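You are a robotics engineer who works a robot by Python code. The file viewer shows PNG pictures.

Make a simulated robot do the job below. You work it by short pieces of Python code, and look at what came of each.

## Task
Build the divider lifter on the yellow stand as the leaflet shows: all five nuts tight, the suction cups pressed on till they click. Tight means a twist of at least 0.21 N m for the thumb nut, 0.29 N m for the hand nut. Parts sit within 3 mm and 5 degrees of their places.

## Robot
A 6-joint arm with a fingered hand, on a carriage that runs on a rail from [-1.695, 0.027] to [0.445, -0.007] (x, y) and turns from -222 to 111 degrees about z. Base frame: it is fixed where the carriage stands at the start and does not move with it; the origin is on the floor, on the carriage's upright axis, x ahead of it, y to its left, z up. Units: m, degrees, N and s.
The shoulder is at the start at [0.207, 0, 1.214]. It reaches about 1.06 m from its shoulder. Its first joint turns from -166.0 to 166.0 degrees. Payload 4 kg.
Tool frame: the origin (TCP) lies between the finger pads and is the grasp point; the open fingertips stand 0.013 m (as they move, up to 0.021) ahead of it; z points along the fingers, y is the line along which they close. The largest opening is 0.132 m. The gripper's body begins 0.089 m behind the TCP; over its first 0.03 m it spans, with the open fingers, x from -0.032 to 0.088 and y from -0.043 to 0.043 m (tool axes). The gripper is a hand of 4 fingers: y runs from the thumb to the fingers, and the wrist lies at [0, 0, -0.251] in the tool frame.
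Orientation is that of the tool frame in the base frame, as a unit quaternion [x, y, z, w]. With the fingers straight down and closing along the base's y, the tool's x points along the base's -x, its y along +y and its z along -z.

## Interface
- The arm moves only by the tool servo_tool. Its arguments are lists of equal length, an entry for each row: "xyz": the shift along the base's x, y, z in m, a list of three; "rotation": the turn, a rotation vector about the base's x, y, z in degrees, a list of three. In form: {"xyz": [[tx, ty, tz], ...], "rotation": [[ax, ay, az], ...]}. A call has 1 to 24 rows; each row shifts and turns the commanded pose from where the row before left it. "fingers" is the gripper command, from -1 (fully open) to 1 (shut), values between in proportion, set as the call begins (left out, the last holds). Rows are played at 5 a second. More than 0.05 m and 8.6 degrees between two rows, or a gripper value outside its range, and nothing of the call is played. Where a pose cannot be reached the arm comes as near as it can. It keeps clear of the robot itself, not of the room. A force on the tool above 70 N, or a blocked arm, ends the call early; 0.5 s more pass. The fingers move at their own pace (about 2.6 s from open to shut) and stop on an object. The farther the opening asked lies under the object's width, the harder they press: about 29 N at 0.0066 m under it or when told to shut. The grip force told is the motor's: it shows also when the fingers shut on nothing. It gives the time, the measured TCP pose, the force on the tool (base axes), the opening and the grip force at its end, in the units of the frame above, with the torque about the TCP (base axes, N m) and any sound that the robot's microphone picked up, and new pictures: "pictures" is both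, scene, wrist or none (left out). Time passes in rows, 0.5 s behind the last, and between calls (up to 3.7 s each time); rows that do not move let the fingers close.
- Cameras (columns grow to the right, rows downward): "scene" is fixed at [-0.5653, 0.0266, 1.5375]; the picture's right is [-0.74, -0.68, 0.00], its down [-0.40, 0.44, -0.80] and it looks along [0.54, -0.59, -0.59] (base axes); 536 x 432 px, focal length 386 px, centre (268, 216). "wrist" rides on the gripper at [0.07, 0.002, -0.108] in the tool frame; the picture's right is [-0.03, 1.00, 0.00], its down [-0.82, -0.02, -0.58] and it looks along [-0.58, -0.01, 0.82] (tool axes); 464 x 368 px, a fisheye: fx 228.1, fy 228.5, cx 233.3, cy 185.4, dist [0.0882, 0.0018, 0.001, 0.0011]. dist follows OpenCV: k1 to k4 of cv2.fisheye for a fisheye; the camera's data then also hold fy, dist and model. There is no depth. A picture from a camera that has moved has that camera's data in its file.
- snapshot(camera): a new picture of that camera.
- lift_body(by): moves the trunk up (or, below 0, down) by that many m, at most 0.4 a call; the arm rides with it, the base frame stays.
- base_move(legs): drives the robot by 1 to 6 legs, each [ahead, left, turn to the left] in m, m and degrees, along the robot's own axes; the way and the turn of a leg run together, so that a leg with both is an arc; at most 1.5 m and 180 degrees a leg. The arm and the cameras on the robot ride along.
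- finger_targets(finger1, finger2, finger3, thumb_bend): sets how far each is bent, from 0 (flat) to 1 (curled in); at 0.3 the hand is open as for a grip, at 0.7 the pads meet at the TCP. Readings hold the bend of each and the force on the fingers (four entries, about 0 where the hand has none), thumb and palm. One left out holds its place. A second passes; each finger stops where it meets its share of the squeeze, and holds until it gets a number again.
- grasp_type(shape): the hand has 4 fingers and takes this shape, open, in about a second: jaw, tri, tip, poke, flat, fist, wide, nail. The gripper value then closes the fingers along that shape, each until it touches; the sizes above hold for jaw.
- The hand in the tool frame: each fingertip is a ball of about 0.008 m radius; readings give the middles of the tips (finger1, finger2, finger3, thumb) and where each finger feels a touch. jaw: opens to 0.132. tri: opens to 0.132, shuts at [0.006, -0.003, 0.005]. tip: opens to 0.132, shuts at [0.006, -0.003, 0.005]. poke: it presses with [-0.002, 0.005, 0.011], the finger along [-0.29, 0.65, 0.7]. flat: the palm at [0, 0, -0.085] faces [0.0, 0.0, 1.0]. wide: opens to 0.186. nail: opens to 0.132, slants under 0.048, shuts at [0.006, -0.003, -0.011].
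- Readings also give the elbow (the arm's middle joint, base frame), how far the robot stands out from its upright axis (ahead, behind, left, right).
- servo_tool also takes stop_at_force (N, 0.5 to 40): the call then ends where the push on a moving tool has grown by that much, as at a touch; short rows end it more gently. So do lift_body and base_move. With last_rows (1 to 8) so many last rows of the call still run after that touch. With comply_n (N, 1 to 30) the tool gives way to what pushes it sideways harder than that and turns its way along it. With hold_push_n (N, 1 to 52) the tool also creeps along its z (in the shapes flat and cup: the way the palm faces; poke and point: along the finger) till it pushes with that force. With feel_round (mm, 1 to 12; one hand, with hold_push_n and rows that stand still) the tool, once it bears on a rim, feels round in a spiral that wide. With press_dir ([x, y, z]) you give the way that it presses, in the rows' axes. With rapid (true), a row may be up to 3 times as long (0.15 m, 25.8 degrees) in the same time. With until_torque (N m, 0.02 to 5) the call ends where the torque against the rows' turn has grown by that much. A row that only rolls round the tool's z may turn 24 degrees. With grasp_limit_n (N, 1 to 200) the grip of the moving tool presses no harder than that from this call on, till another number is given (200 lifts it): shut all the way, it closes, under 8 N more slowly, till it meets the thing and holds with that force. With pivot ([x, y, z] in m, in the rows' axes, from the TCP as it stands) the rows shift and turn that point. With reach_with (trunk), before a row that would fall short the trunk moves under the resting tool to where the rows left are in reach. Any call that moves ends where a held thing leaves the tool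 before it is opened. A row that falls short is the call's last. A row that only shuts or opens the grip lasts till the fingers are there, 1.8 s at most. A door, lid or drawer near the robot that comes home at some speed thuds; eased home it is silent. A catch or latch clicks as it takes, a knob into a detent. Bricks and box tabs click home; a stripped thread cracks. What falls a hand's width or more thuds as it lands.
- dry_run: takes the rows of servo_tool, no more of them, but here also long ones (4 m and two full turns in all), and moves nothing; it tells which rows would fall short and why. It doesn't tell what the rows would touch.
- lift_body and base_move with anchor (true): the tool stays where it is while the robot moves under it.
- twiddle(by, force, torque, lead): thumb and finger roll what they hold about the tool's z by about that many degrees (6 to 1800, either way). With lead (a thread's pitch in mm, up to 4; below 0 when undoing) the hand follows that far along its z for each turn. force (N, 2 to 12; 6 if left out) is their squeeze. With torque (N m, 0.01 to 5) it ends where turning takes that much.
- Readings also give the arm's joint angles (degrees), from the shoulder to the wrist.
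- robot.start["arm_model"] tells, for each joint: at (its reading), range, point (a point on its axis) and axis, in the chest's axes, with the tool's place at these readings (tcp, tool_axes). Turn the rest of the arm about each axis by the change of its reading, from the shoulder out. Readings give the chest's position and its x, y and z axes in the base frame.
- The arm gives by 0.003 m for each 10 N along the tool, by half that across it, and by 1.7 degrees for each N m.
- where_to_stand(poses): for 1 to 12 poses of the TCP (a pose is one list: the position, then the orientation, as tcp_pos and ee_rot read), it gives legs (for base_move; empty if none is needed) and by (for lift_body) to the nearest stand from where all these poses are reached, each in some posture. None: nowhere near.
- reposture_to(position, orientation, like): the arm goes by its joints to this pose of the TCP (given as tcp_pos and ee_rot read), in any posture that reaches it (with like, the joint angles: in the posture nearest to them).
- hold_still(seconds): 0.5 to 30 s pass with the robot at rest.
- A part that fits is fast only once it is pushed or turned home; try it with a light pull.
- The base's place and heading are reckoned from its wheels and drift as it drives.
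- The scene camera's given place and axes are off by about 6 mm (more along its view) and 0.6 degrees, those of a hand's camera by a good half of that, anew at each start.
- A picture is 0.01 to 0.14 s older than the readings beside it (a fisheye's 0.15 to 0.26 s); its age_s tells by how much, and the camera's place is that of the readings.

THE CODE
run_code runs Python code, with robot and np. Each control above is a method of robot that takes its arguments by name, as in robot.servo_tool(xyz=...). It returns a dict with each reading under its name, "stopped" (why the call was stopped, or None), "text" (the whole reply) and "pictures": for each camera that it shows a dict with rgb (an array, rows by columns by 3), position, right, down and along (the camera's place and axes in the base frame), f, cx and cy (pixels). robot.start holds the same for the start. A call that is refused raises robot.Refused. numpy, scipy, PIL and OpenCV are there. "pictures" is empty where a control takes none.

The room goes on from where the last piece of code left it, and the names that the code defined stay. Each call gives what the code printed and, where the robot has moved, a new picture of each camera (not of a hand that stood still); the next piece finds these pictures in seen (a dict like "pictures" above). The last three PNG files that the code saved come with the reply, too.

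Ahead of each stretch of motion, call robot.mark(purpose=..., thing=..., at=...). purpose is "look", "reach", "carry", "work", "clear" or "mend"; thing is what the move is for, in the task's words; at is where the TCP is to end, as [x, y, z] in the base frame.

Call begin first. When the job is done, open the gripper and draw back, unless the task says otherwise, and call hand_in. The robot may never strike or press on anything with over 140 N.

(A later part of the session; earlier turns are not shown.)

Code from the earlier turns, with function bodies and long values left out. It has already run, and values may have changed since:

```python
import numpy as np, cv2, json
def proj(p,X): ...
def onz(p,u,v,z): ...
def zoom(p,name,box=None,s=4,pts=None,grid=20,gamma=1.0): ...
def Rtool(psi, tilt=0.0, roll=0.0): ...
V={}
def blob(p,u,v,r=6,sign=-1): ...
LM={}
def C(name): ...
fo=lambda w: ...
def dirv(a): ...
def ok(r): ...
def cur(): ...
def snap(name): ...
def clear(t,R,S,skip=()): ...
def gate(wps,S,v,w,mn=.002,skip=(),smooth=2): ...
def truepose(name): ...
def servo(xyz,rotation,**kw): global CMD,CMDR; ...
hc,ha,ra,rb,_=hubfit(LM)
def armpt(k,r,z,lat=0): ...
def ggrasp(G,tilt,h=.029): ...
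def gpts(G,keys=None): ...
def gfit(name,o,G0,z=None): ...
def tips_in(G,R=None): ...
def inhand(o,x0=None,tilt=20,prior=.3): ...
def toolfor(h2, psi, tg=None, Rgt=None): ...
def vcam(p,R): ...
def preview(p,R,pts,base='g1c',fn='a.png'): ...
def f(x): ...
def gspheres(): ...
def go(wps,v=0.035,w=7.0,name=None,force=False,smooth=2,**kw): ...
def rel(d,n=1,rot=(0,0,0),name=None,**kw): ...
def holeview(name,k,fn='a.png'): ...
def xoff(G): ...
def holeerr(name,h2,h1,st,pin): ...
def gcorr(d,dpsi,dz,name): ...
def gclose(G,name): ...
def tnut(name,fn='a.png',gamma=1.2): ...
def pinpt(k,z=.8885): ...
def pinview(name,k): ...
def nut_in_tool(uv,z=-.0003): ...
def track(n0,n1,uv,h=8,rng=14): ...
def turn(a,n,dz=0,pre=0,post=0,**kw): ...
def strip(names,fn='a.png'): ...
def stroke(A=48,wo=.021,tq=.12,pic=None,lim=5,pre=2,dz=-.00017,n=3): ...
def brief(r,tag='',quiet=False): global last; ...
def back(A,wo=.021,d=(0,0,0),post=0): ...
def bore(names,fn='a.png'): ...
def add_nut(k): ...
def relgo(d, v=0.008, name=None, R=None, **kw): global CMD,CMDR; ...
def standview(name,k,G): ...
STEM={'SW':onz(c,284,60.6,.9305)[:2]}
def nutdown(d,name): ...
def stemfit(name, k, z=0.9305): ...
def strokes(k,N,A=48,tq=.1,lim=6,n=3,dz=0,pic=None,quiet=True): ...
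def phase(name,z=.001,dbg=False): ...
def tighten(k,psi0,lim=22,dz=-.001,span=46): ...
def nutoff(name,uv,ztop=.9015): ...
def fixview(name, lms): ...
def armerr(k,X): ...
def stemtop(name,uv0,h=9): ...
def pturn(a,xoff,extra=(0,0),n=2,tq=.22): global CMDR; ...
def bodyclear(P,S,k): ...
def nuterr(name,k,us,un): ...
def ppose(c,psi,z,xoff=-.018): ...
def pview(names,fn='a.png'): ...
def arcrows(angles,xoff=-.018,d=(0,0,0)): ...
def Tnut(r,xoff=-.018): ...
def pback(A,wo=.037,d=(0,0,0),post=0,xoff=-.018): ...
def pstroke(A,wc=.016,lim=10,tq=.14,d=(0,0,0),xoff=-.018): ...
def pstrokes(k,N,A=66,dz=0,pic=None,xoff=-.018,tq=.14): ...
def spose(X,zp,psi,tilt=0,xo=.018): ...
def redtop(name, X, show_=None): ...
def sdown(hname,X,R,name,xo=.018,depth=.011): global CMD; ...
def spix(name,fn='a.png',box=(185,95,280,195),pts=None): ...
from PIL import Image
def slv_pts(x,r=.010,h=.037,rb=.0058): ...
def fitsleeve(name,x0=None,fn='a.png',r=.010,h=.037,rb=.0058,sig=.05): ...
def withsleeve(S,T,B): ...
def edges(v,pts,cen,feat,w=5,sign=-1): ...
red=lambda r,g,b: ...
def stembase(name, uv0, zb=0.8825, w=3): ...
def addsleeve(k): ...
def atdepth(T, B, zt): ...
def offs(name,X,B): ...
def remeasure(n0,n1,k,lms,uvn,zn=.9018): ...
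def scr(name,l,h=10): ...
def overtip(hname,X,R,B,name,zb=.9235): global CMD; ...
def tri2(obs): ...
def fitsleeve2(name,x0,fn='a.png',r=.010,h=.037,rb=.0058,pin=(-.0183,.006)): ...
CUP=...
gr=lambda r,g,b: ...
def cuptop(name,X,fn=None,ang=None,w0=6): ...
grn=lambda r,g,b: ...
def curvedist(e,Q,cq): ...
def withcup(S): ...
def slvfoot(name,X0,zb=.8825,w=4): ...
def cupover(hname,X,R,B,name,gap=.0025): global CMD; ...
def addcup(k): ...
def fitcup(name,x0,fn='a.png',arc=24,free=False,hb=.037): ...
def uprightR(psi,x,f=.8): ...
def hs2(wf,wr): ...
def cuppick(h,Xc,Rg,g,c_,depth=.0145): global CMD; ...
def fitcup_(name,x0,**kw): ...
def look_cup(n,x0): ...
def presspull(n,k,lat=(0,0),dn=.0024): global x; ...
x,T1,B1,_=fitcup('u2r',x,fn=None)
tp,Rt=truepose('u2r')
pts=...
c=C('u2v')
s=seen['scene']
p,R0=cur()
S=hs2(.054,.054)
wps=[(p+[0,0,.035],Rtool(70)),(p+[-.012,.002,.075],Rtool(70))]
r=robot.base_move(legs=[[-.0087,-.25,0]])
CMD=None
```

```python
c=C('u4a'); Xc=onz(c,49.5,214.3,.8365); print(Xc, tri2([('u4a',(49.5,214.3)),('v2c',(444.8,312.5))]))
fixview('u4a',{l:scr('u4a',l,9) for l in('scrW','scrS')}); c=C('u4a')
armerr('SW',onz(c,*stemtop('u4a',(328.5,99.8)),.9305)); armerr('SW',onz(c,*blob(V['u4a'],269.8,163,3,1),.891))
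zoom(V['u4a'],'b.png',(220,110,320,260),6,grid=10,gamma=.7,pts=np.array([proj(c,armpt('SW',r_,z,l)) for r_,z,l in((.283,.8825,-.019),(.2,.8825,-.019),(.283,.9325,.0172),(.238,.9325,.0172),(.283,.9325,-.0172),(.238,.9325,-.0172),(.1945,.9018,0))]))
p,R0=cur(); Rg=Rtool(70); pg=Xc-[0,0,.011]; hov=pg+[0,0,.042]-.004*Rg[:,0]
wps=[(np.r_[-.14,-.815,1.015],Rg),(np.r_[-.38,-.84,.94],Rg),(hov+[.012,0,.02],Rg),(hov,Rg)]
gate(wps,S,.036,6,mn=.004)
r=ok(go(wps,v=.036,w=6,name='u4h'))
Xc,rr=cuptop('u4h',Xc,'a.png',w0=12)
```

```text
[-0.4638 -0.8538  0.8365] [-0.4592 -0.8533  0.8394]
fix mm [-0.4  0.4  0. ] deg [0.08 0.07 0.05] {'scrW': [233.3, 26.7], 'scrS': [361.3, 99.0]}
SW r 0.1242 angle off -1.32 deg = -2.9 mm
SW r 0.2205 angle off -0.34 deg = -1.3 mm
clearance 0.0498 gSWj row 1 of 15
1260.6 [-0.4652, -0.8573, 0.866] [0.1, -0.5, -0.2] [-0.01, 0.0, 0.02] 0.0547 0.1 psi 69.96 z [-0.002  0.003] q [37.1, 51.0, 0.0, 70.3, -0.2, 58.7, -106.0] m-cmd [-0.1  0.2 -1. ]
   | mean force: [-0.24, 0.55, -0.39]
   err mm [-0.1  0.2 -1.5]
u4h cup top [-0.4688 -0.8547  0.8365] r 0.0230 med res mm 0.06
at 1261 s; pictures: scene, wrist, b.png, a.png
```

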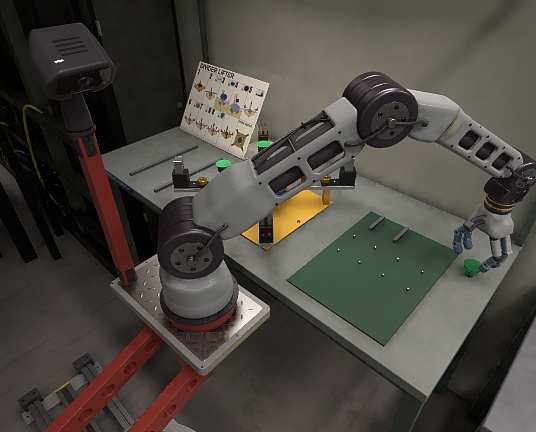

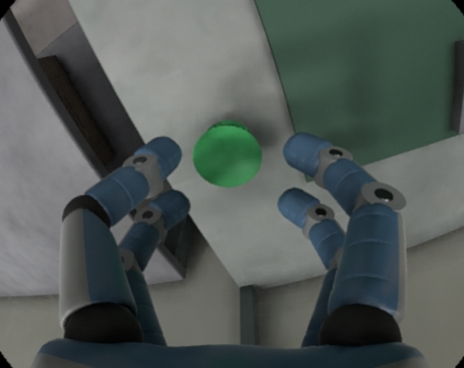

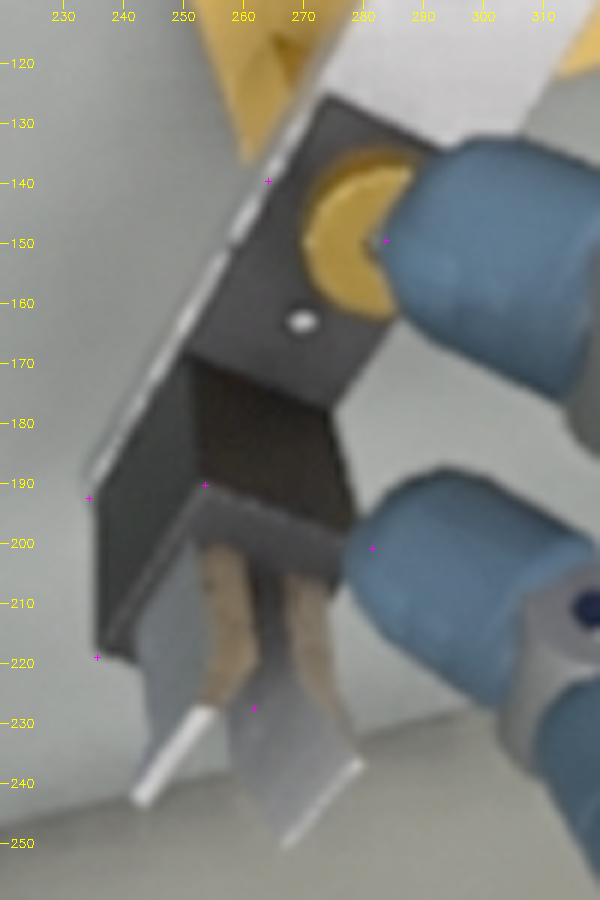

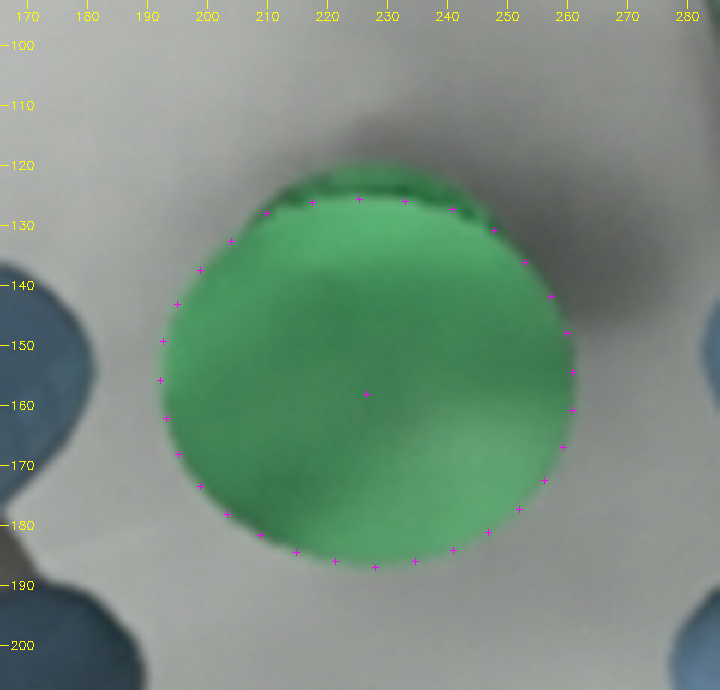

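```python
tp,_=truepose('u4h'); d=Xc-[0,0,.012]-tp; print('d',np.round(d,4))
p,_=cur(); CMD=p+.5*(CMD-p)
r=ok(go([(p+d*[1,1,.4],Rg),(p+d,Rg)],v=.009,name='u4g'))
x,T,B,_=fitcup('u4g',[0,0,-.011,0,0],arc=60,fn='b.png')
assert np.abs(T[:2]).max()<.0035 and -.0135<T[2]<-.008
d=Rg@[T[0]+.0002,T[1],0]; d[2]=0
if np.linalg.norm(d)>.001: r=servo([d.tolist()],[[0,0,0]],fingers=fo(.046),grasp_limit_n=8); brief(r)
r=servo([[0,0,0]]*4,[[0,0,0]]*4,fingers=fo(.011),grasp_limit_n=8); brief(r); print(r['fingertips'],r.get('touch'))
_=snap('u4c'); x,T,B,_=fitcup('u4c',[0,0,-.0128,0,0],fn='a.png')
```

```text
d [-0.0034  0.0028 -0.0416]
1262.4 [-0.4703, -0.8544, 0.8258] [-0.5, 0.6, 0.3] [0.03, 0.02, 0.01] 0.0547 0.0 psi 69.89 z [ 0.005 -0.004] q [37.6, 53.9, 0.0, 71.2, 0.4, 54.9, -106.9] m-cmd [-1.2  0.1  0.8]
   | mean force: [-0.29, 0.04, -0.09]
   err mm [-1.7  0.1  1.4]
u4g top [ -0.3  -0.4 -10.5] neck [-0.5 -0.4 26.5] tilt [-0.2 -0.1] med res px 0.13 36 13
 1264.2 p [-0.4704, -0.8545, 0.826] psi 69.9 F [1.0, -1.6, 0.8] T [-0.05, 0.0, -0.01] w 0.0223 5.6 [3.7, 3.5, 3.6, 0.1, 3.5] []
[[0.0177, 0.0178, 0.0045], [-0.018, 0.0172, 0.0048], [-0.0183, -0.0169, 0.0038], [0.0195, -0.0171, 0.0048]] [[0.0143, 0.0142, 0.0031], [-0.0141, 0.0133, 0.0035], [-0.014, -0.0123, 0.0032], [0.0146, -0.0138, 0.0034]]
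u4c top [ -1.    0.4 -11.9] neck [-0.6 -0.1 25.1] tilt [ 0.6 -0.7] med res px 0.12 36 13
at 1264 s; pictures: scene, wrist, b.png, a.png
```

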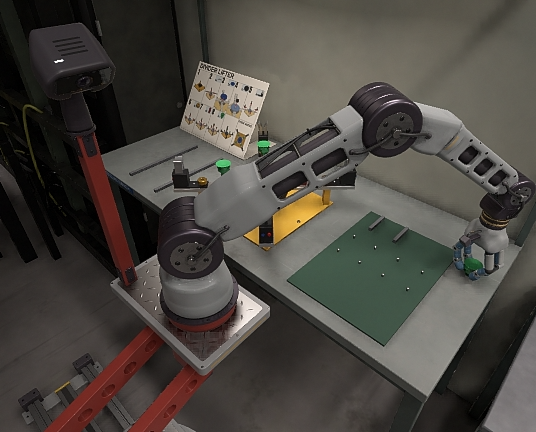

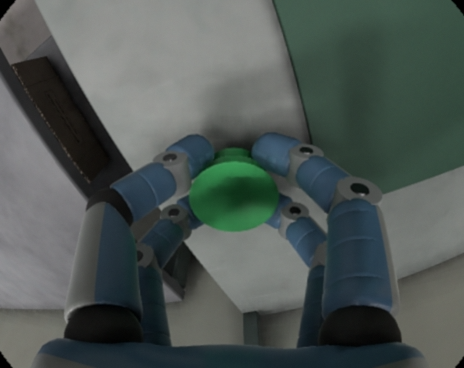

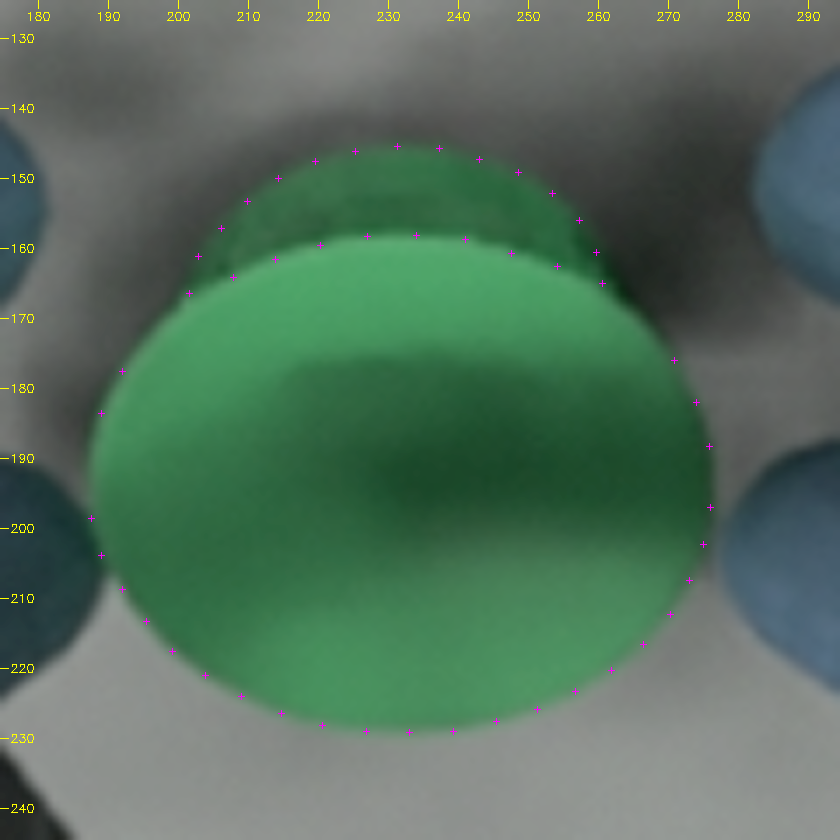

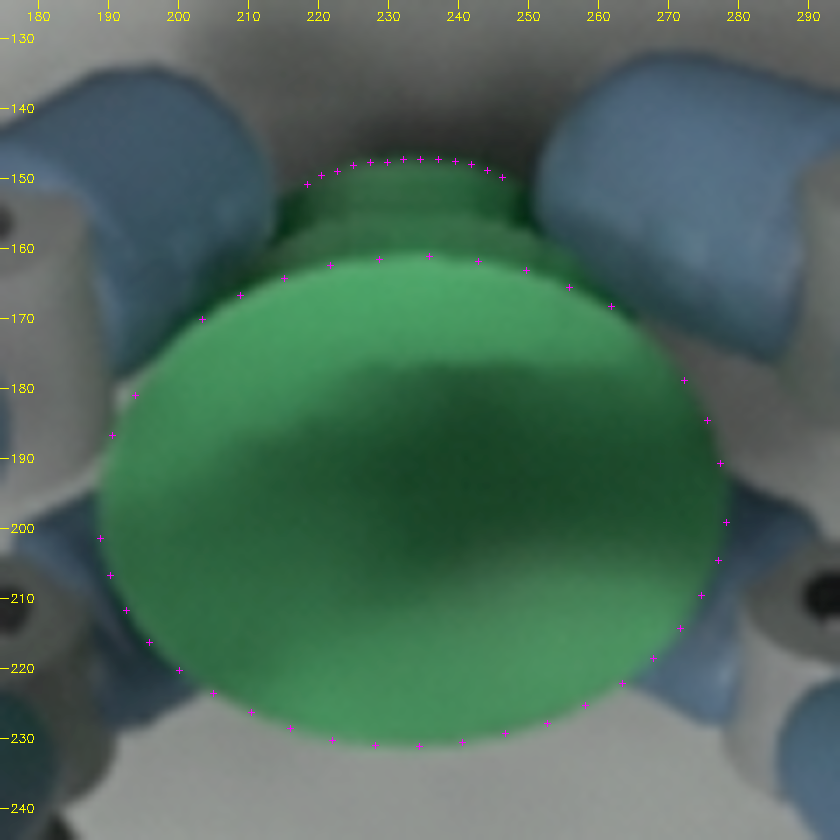

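```python
S=withcup(hs2(.02,.02))
k='SW'; R=Rtool(52); p,R0=cur(); STEM['SW']=np.array([.0548,-.8087]); tip=np.r_[STEM[k],.9305]; pf=np.r_[STEM[k],.9195]-R@B
ph=tip+[0,0,.018]-R@B-.013*dirv(52)
print(clear(pf,R,hs2(.054,.054),('stem'+k,'slv'+k))[:3])
wps=[(p+[0,0,.035],R0),(np.r_[-.41,-.84,.93],Rtool(68)),(np.r_[-.15,-.80,1.0],Rtool(58)),(np.r_[-.02,-.80,1.003],R),(ph,R)]
gate(wps,S,.032,6,mn=.006,skip=('table',))
robot.mark(purpose='carry',thing='suction cup to its stem',at=[round(float(v),4) for v in pf])
CMD=None
r=ok(go(wps,v=.032,w=6,name='u4v')); print(r['finger forces'],r['fingertips'])
x,T1,B1,_=fitcup('u4v',x,fn='a.png')
spix('u4v','b.png',(195,75,275,175),pts=np.array([proj(C('u4v'),X) for X in [tip,np.r_[STEM[k],.9195]]]))
```

```text
[(np.float64(0.0466), 'disc'), (np.float64(0.0494), 'tnSW'), (np.float64(0.0519), 'barSW')]
clearance 0.0205 stemSW row 20 of 21
1268.9 [0.0465, -0.818, 0.9711] [-0.3, -1.2, -0.3] [0.0, 0.01, 0.0] 0.0225 7.9 psi 51.95 z [-0.004  0.003] q [-10.2, 23.7, 0.0, 103.1, -0.1, 53.5, -40.9] m-cmd [-0.5  0.4 -1.8]
   | mean force: [0.25, 0.18, -0.13]
   | touch: [[0.0144, 0.0136, 0.0032], [-0.0149, 0.013, 0.0032], [-0.0152, -0.0117, 0.004], [0.0142, -0.0136, 0.0037]]
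   err mm [-0.7  0.5 -2.5]
[5.6, 5.4, 5.4, 0.1, 5.5, 0.0] [[0.0177, 0.0178, 0.0045], [-0.018, 0.0165, 0.0048], [-0.0178, -0.016, 0.0046], [0.0181, -0.0174, 0.0037]]
u4v top [ -2.    0.7 -11.6] neck [-1.3 -0.1 25.3] tilt [ 1.  -1.2] med res px 0.19 36 13
at 1269 s; pictures: scene, wrist, a.png, b.png
```

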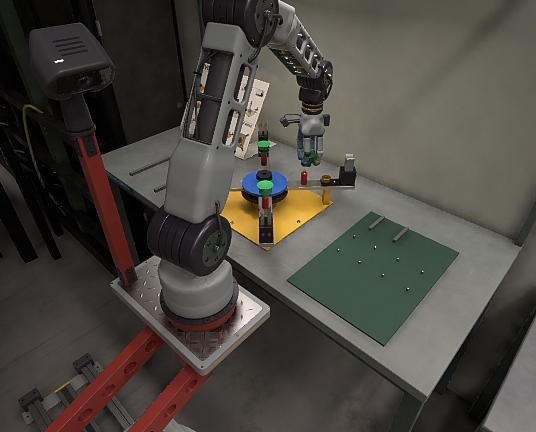

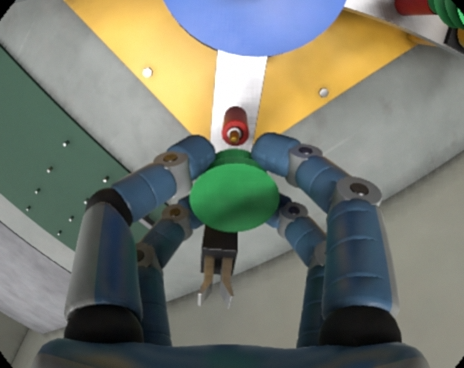

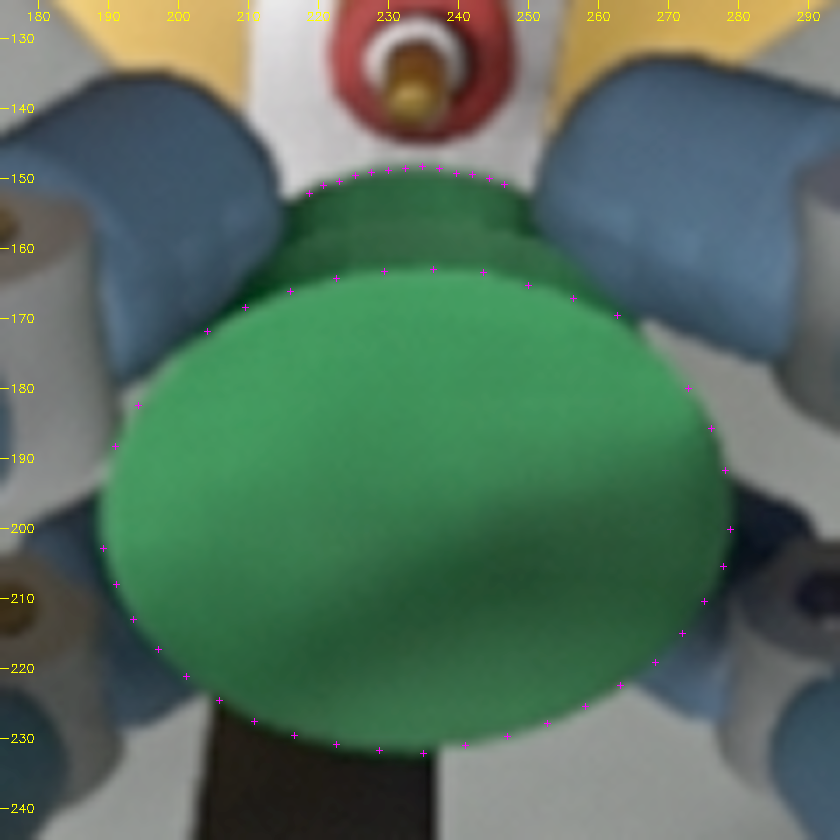

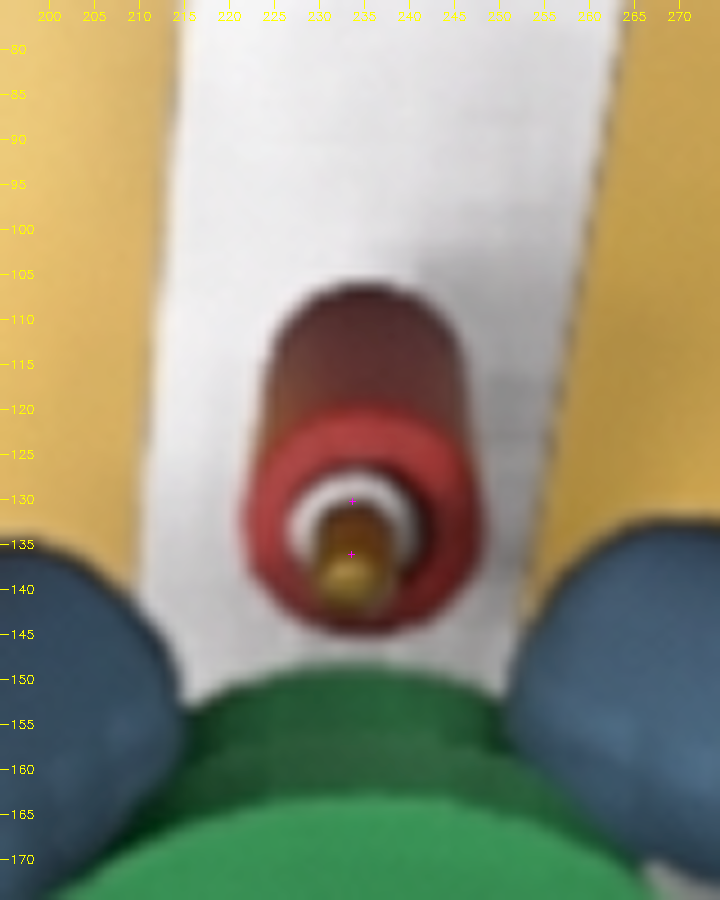

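```python
B=np.array([-.0008,-.0001,.0246]); R=uprightR(52,np.array([0,0,0,.014,-.016]))
Xt=onz(C('u4v'),233.2,139.2,.9305); print(Xt,onz(C('u4v'),233.7,133.3,.9195))
X1,e=cupover('u4v',Xt,R,B,'u4w')
x,T1,B1,_=fitcup('u4w',x,fn=None); tp,Rt=truepose('u4w'); print(np.round((X1-(tp+Rt@B1))*1e3,1),Rt@(B1-T1)/.037)
spix('u4w','b.png',(195,95,275,175))
```

```text
[ 0.0532 -0.8103  0.9305] [ 0.0533 -0.8105  0.9195]
u4v sleeve foot [ 0.0543 -0.811   0.8825] med res mm 0.08 17
d [ 0.0067  0.0088 -0.0141]
1270.6 [0.0539, -0.8089, 0.9586] [-0.3, 0.2, -0.4] [0.01, 0.02, -0.03] 0.0222 8.2 psi 52.05 z [ 0.003 -0.016] q [-11.0, 23.2, 0.0, 106.1, 0.1, 49.9, -40.3] m-cmd [0.5 0.4 1.1]
   | mean force: [0.05, 0.16, 0.05]
   | touch: [[0.0159, 0.014, 0.0026], [-0.0147, 0.0132, 0.0028], [-0.0151, -0.0119, 0.0037], [0.0136, -0.0126, 0.0031]]
   err mm [0.7 0.3 1.6]
u4w sleeve foot [ 0.0554 -0.8102  0.8825] med res mm 0.04 17
tip - neck, world mm [ 0.4  1.  -3.4] tool [ 1.  -0.3 -0. ]
u4w top [ -1.4   0.7 -12.3] neck [-0.1 -0.4 24.7] tilt [ 1.9 -1.6] med res px 0.23 36 13
[ 0.2  0.3 -3.3] [ 0.0013  0.0282 -0.9996]
at 1271 s; pictures: scene, wrist, b.png
```

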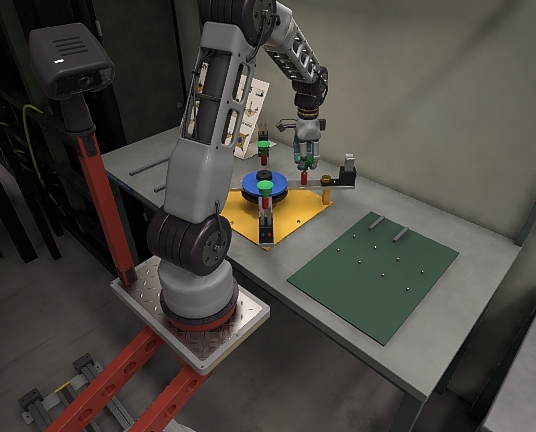

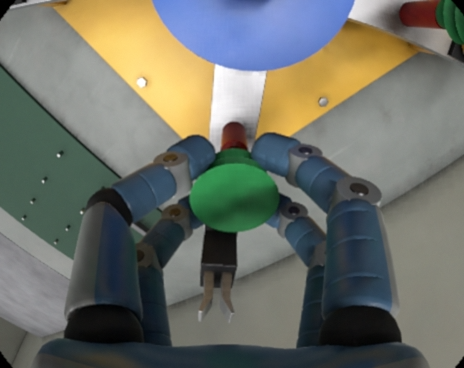

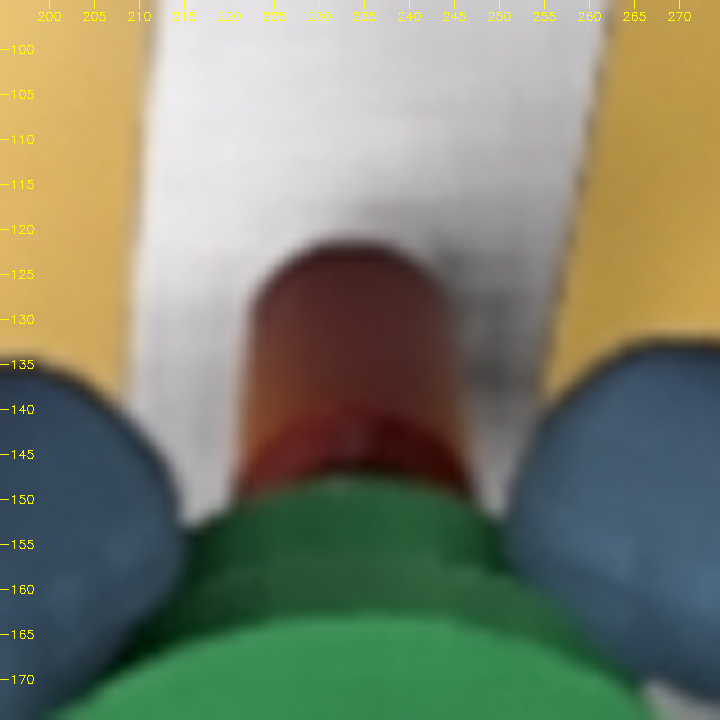

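```python
rows=[[.0003,.0005,-.001],[0,0,-.0015]]+[[0,0,-.002]]*7
r=servo(rows,[[0,0,0]]*len(rows),stop_at_force=5); brief(r); _=snap('u4s'); print(r['fingertips'])
x,T1,B1,_=fitcup('u4s',x,fn='a.png'); F1=slvfoot('u4s',X1); tp,Rt=truepose('u4s'); print('top',tp+Rt@T1,'neck',tp+Rt@B1)
```

```text
1273.1 p [0.055, -0.8093, 0.9456] psi 52.1 F [-1.0, 0.2, 0.6] T [-0.05, 0.04, 0.01] w 0.0227 8.3 [5.5, 5.6, 6.2, 0.0, 6.2] ['heard: snap', "stopped in row 9: the force on the tool changed by as much as was asked; the commanded pose now lies on the row's line, as far along as the tool got"]
[[0.018, 0.0168, 0.0036], [-0.0185, 0.0156, 0.0042], [-0.0184, -0.0166, 0.0049], [0.0188, -0.0168, 0.0043]]
u4s top [ -1.1  -0.2 -12.3] neck [-0.9 -0.7 24.7] tilt [ 0.3 -0.7] med res px 0.16 36 13
u4s sleeve foot [ 0.0556 -0.8102  0.8825] med res mm 0.09 17
top [ 0.0542 -0.8103  0.9582] neck [ 0.054  -0.8105  0.9212]
at 1273 s; pictures: scene, wrist, a.png
```

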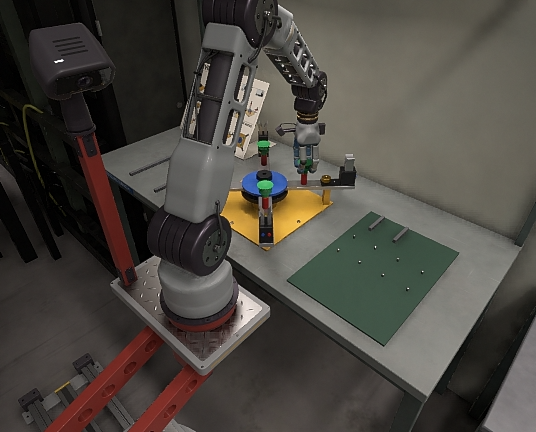

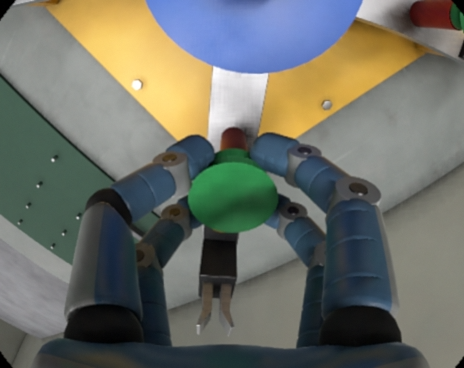

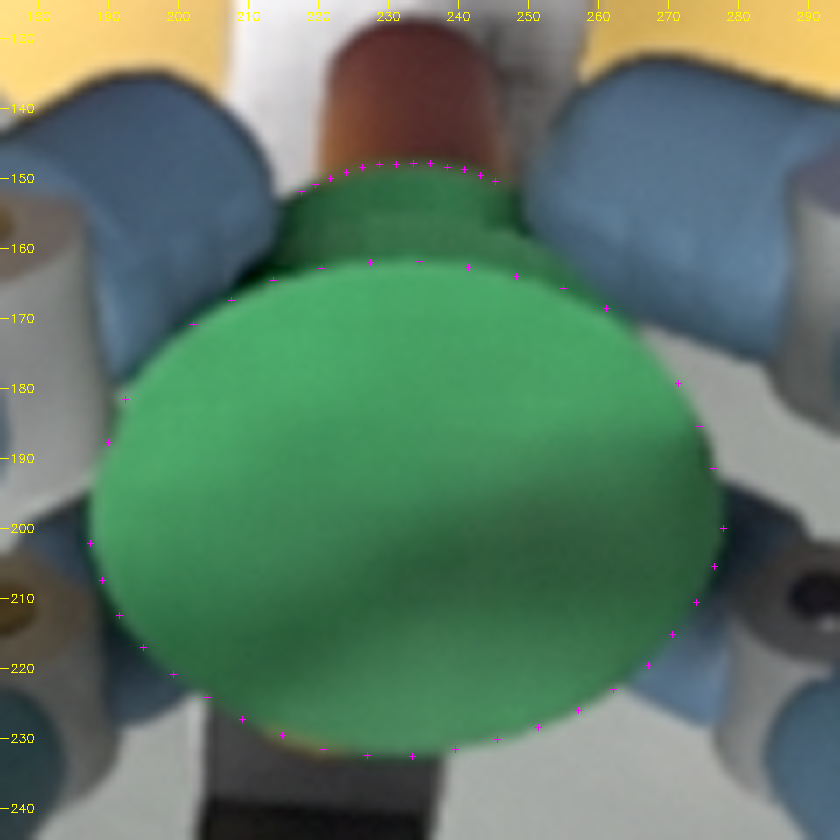

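```python
r=presspull('u4','SW',(-.0002,0),.0022)
fixview('u4q',{l:scr('u4q',l,10) for l in('scrW','scrS')})
c=C('u4q'); zoom(V['u4q'],'a.png',(180,225,255,345),8,pts=np.array([proj(c,armpt('SW',r_,.9325,l)) for r_ in(.238,.283) for l in(-.0172,0,.0172)]+[proj(c,armpt('SW',.2605,.977,0))]),grid=5,gamma=.6)
```

```text
1274.1 p [0.0553, -0.8093, 0.9451] psi 52.1 F [-4.3, -0.6, 4.4] T [-0.02, 0.04, 0.01] w 0.0228 8.2 [5.0, 6.0, 7.4, 0.0, 5.8] []
press [-3.89, -1.1, 4.38]
u4p top [ -1.3  -0.4 -12.7] neck [-1.2 -0.9 24.3] tilt [ 0.2 -0.7] med res px 0.16 36 13
top [ 0.0541 -0.8102  0.9577]
 1275.6 p [0.0556, -0.8096, 0.9464] psi 52.1 F [-5.1, 0.4, -1.4] T [-0.05, 0.06, 0.01] w 0.0229 8.3 [5.0, 6.1, 7.8, 0.0, 6.5] []
pull [-5.0, -0.14, -1.97]
u4q top [ -1.2  -0.8 -12.3] neck [-1.2 -1.1 24.7] tilt [ 0.1 -0.5] med res px 0.17 36 13
top [ 0.0538 -0.8105  0.9582]
fix mm [ 0.6  0.4 -0.6] deg [ 0.08 -0.1  -0.02] {'scrW': [135.8, 84.7], 'scrS': [326.2, 104.6]}
at 1276 s; pictures: scene, wrist, a.png
```

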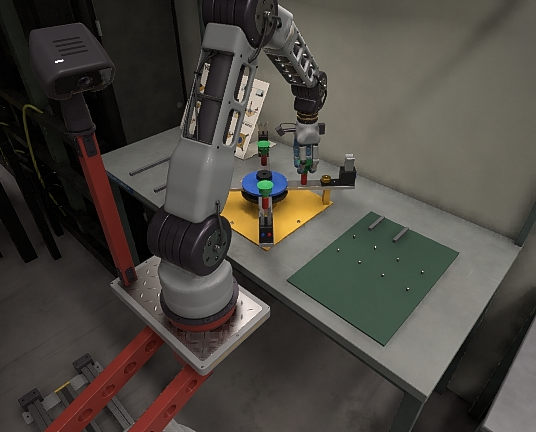

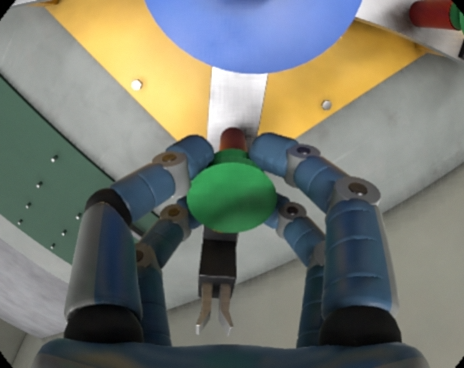

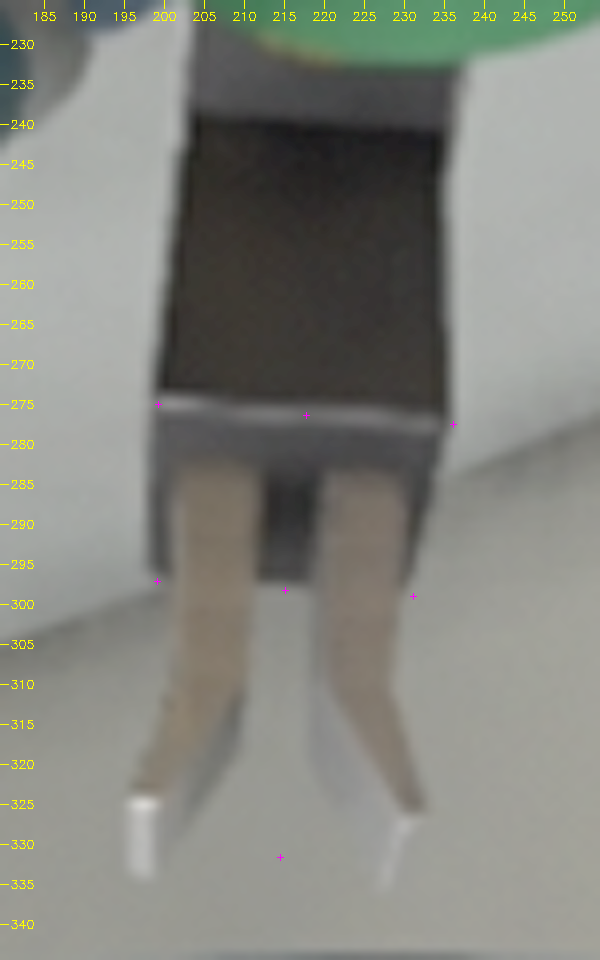

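```python
addcup('SW')
p,R0=cur(); S=hs2(.056,.056); Rg=Rtool(52)
wps=[(p+[0,0,.04],Rg),(p+[-.01,.008,.095],Rg),(np.r_[-.08,-.755,1.10],Rtool(56)),(np.r_[-.2,-.69,1.13],Rtool(62))]
gate(wps,S,.028,6,mn=.003)
robot.mark(purpose='clear',thing='suction cup',at=[-.2,-.69,1.13])
r=servo([[-.0008,0,-.0007],[0,0,0],[0,0,0],[0,0,0]],[[0,0,0]]*4,fingers=fo(.056)); brief(r); _=snap('u4o')
assert max(r['finger forces'])<.6
CMD=None
r=ok(go(wps,v=.028,w=6,name='end',fingers=fo(.11)))
fixview('u4o',{l:scr('u4o',l,10) for l in('scrW','scrS')})
c=C('u4o'); zoom(V['u4o'],'a.png',(180,225,255,345),8,pts=np.array([proj(c,armpt('SW',r_,.9325,l)) for r_ in(.238,.283) for l in(-.0172,0,.0172)]+[proj(c,armpt('SW',.2605,.977,0))]),grid=5,gamma=.6)
s=robot.snapshot(camera='scene')['pictures']['scene']; zoom(s,'b.png',(160,110,380,260),5,grid=0)
zoom(V['end'],'c.png',(264,0,464,220),4,grid=0)
```

```text
clearance 0.0078 cupSW row 0 of 16
 1276.9 p [0.0558, -0.8095, 0.9463] psi 52.1 F [0.1, 0.2, -0.3] T [-0.06, 0.01, -0.01] w 0.0539 0.1 [0.0, 0.0, 0.0, 0.1, 0.0] []
1280.6 [-0.201, -0.6883, 1.1316] [1.0, -0.1, -0.1] [-0.02, -0.01, 0.01] 0.1081 0.0 psi 61.85 z [ 0.003 -0.001] q [21.5, 1.4, 0.0, 107.7, 0.2, 70.8, -82.7] m-cmd [-0.7  1.2  1.1]
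   | mean force: [-0.08, 0.17, 0.2]
   err mm [-1.   1.7  1.6]
fix mm [ 0.3  0.5 -0.8] deg [ 0.1  -0.05  0.03] {'scrW': [135.7, 85.0], 'scrS': [325.7, 105.0]}
at 1281 s; pictures: scene, wrist, a.png, b.png, c.png
```

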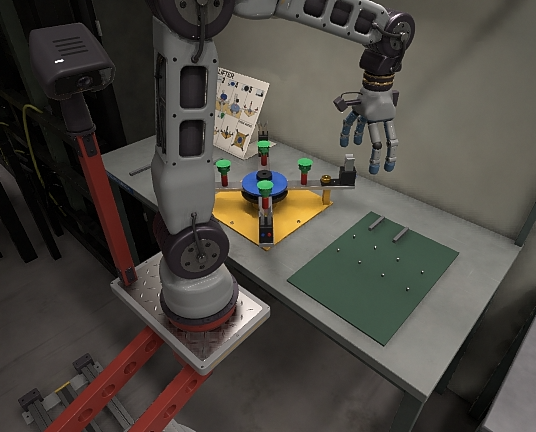

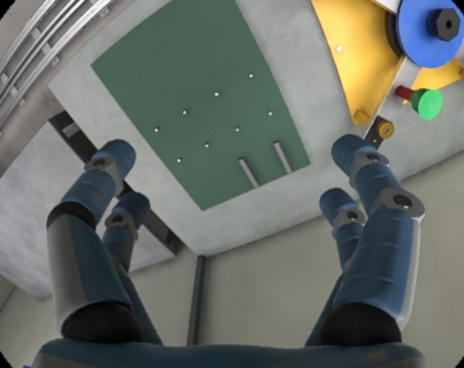

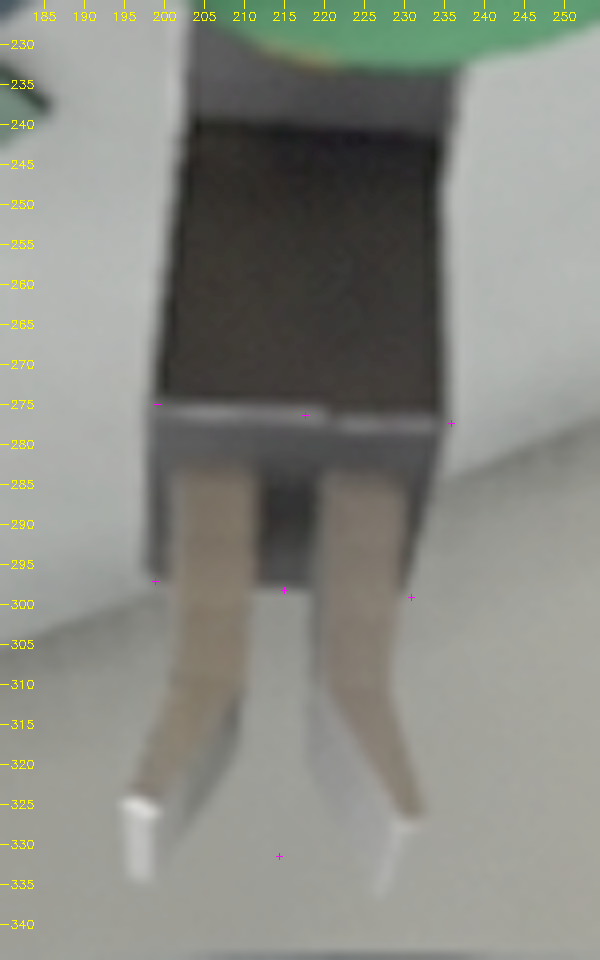

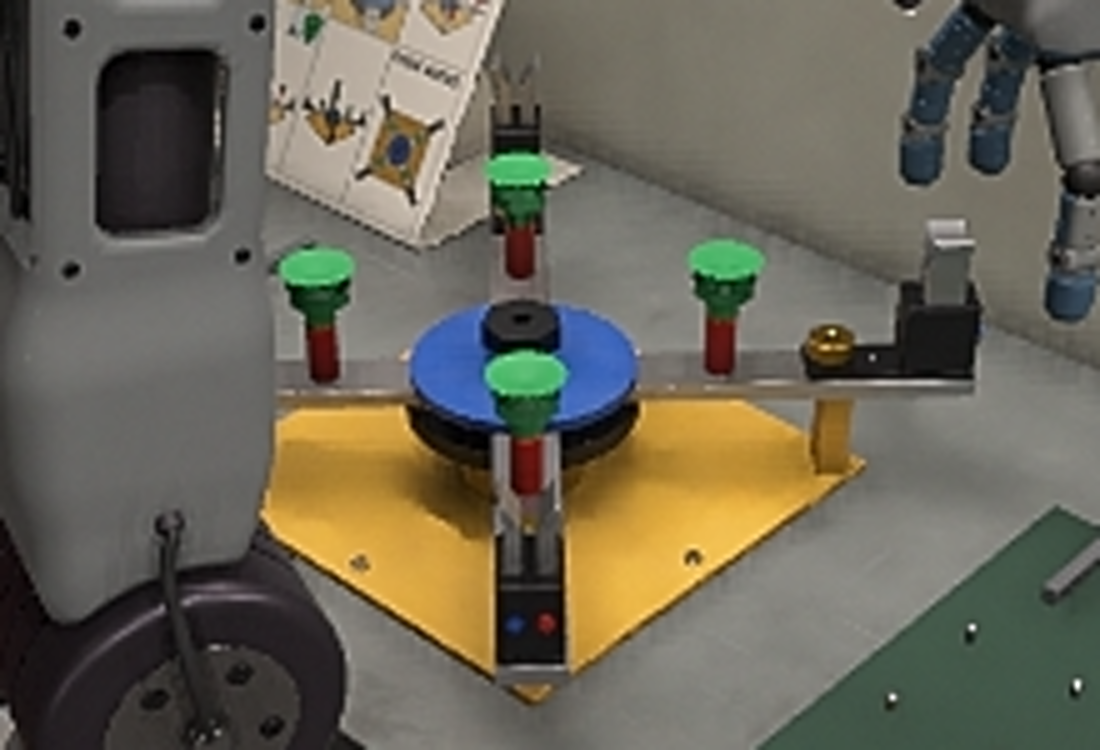

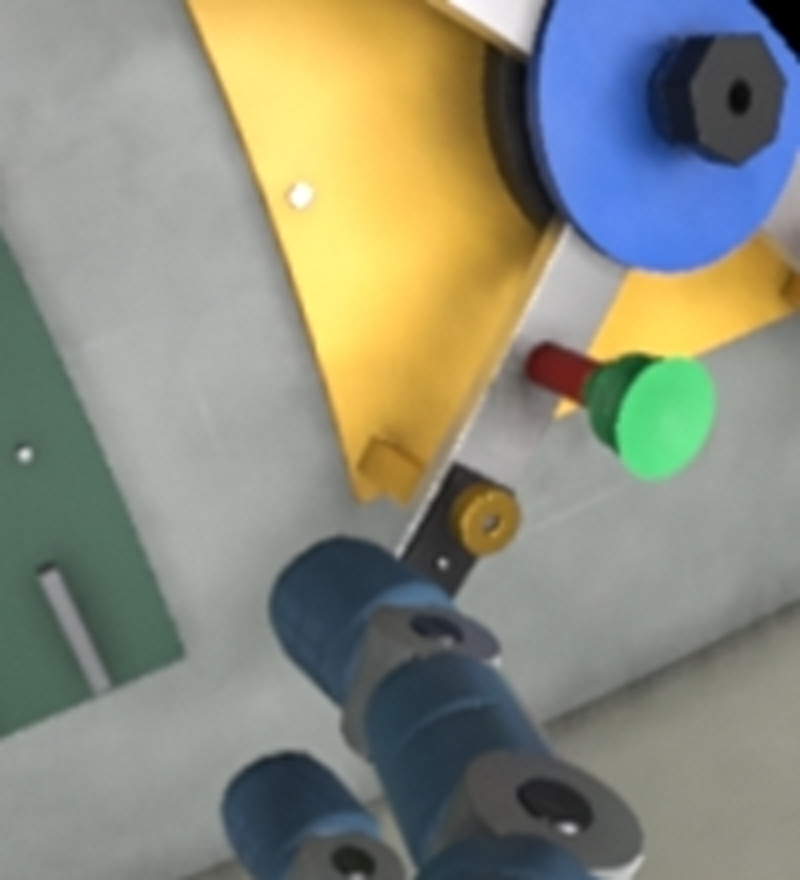

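```python
zoom(V['leaf'],'a.png',None,2.5 if False else 2,grid=0)
def topview(n,c0,z,half=.036,px=300):
    g=np.linspace(-half,half,px); Xg,Yg=np.meshgrid(g,-g); P=np.stack([c0[0]+Xg,c0[1]+Yg,0*Xg+z],-1); q=proj(C(n),P.reshape(-1,3)).reshape(px,px,2).astype(np.float32)
    return (255*(cv2.remap(V[n]['rgb'],q[...,0],q[...,1],cv2.INTER_CUBIC)/255.)**.7).astype(np.uint8)
ns=[n for n in V if n not in('S',) and isinstance(V[n],dict) and V[n].get('model')=='fisheye']
i0=ns.index('n11'); cand=[n for n in ns[i0:] if 30<proj(C(n),LM['hole'])[0]<434 and 30<proj(C(n),LM['hole'])[1]<135]
print(cand)
sel=['n11']+cand[:2]+['u2o']
Image.fromarray(np.hstack([topview(n,hc,.9195) for n in sel])).save('b.png'); print(sel)
ims=[]
for n,box in (('u2o',(0,10,70,70)),('u4s',(394,0,464,60)),('u1w',(394,0,464,60))):
    zoom(V[n],'c.png',box,6,grid=0,gamma=.7); ims.append(np.array(Image.open('c.png')))
Image.fromarray(np.hstack(ims)).save('c.png')
```

```text
['v2v', 'v2w', 'v2s', 'u2v', 'u2w', 'u2s', 'u2p', 'u2q', 'u2r', 'u2o']
['n11', 'v2v', 'v2w', 'u2o']
at 1281 s; pictures: a.png, b.png, c.png
```

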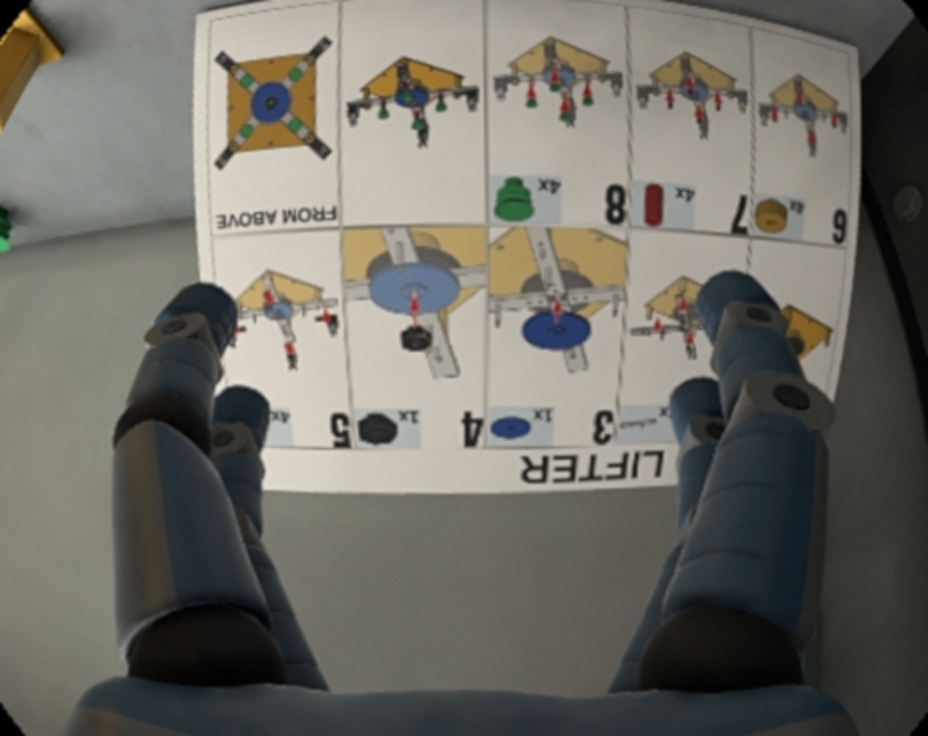

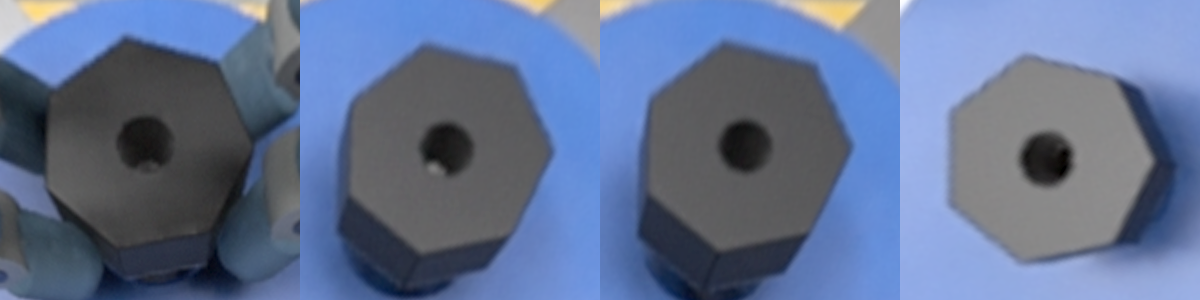

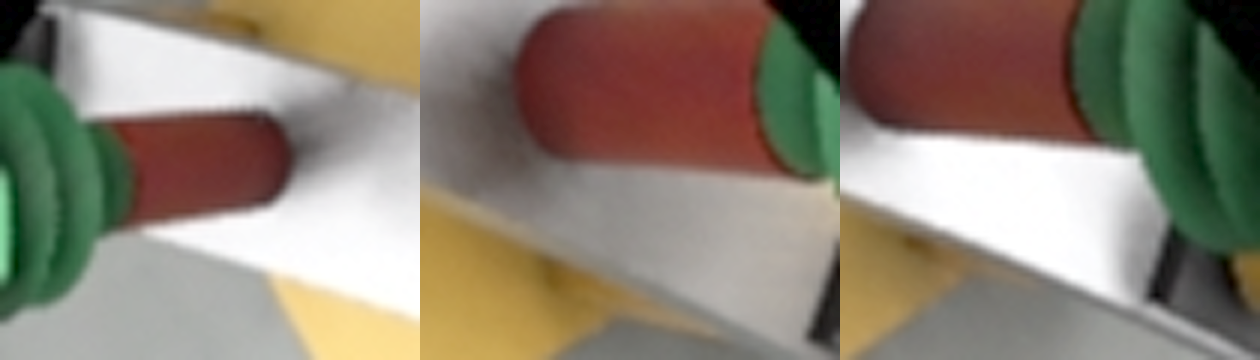

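Request:
hand_in()

```text
Handed in.
```

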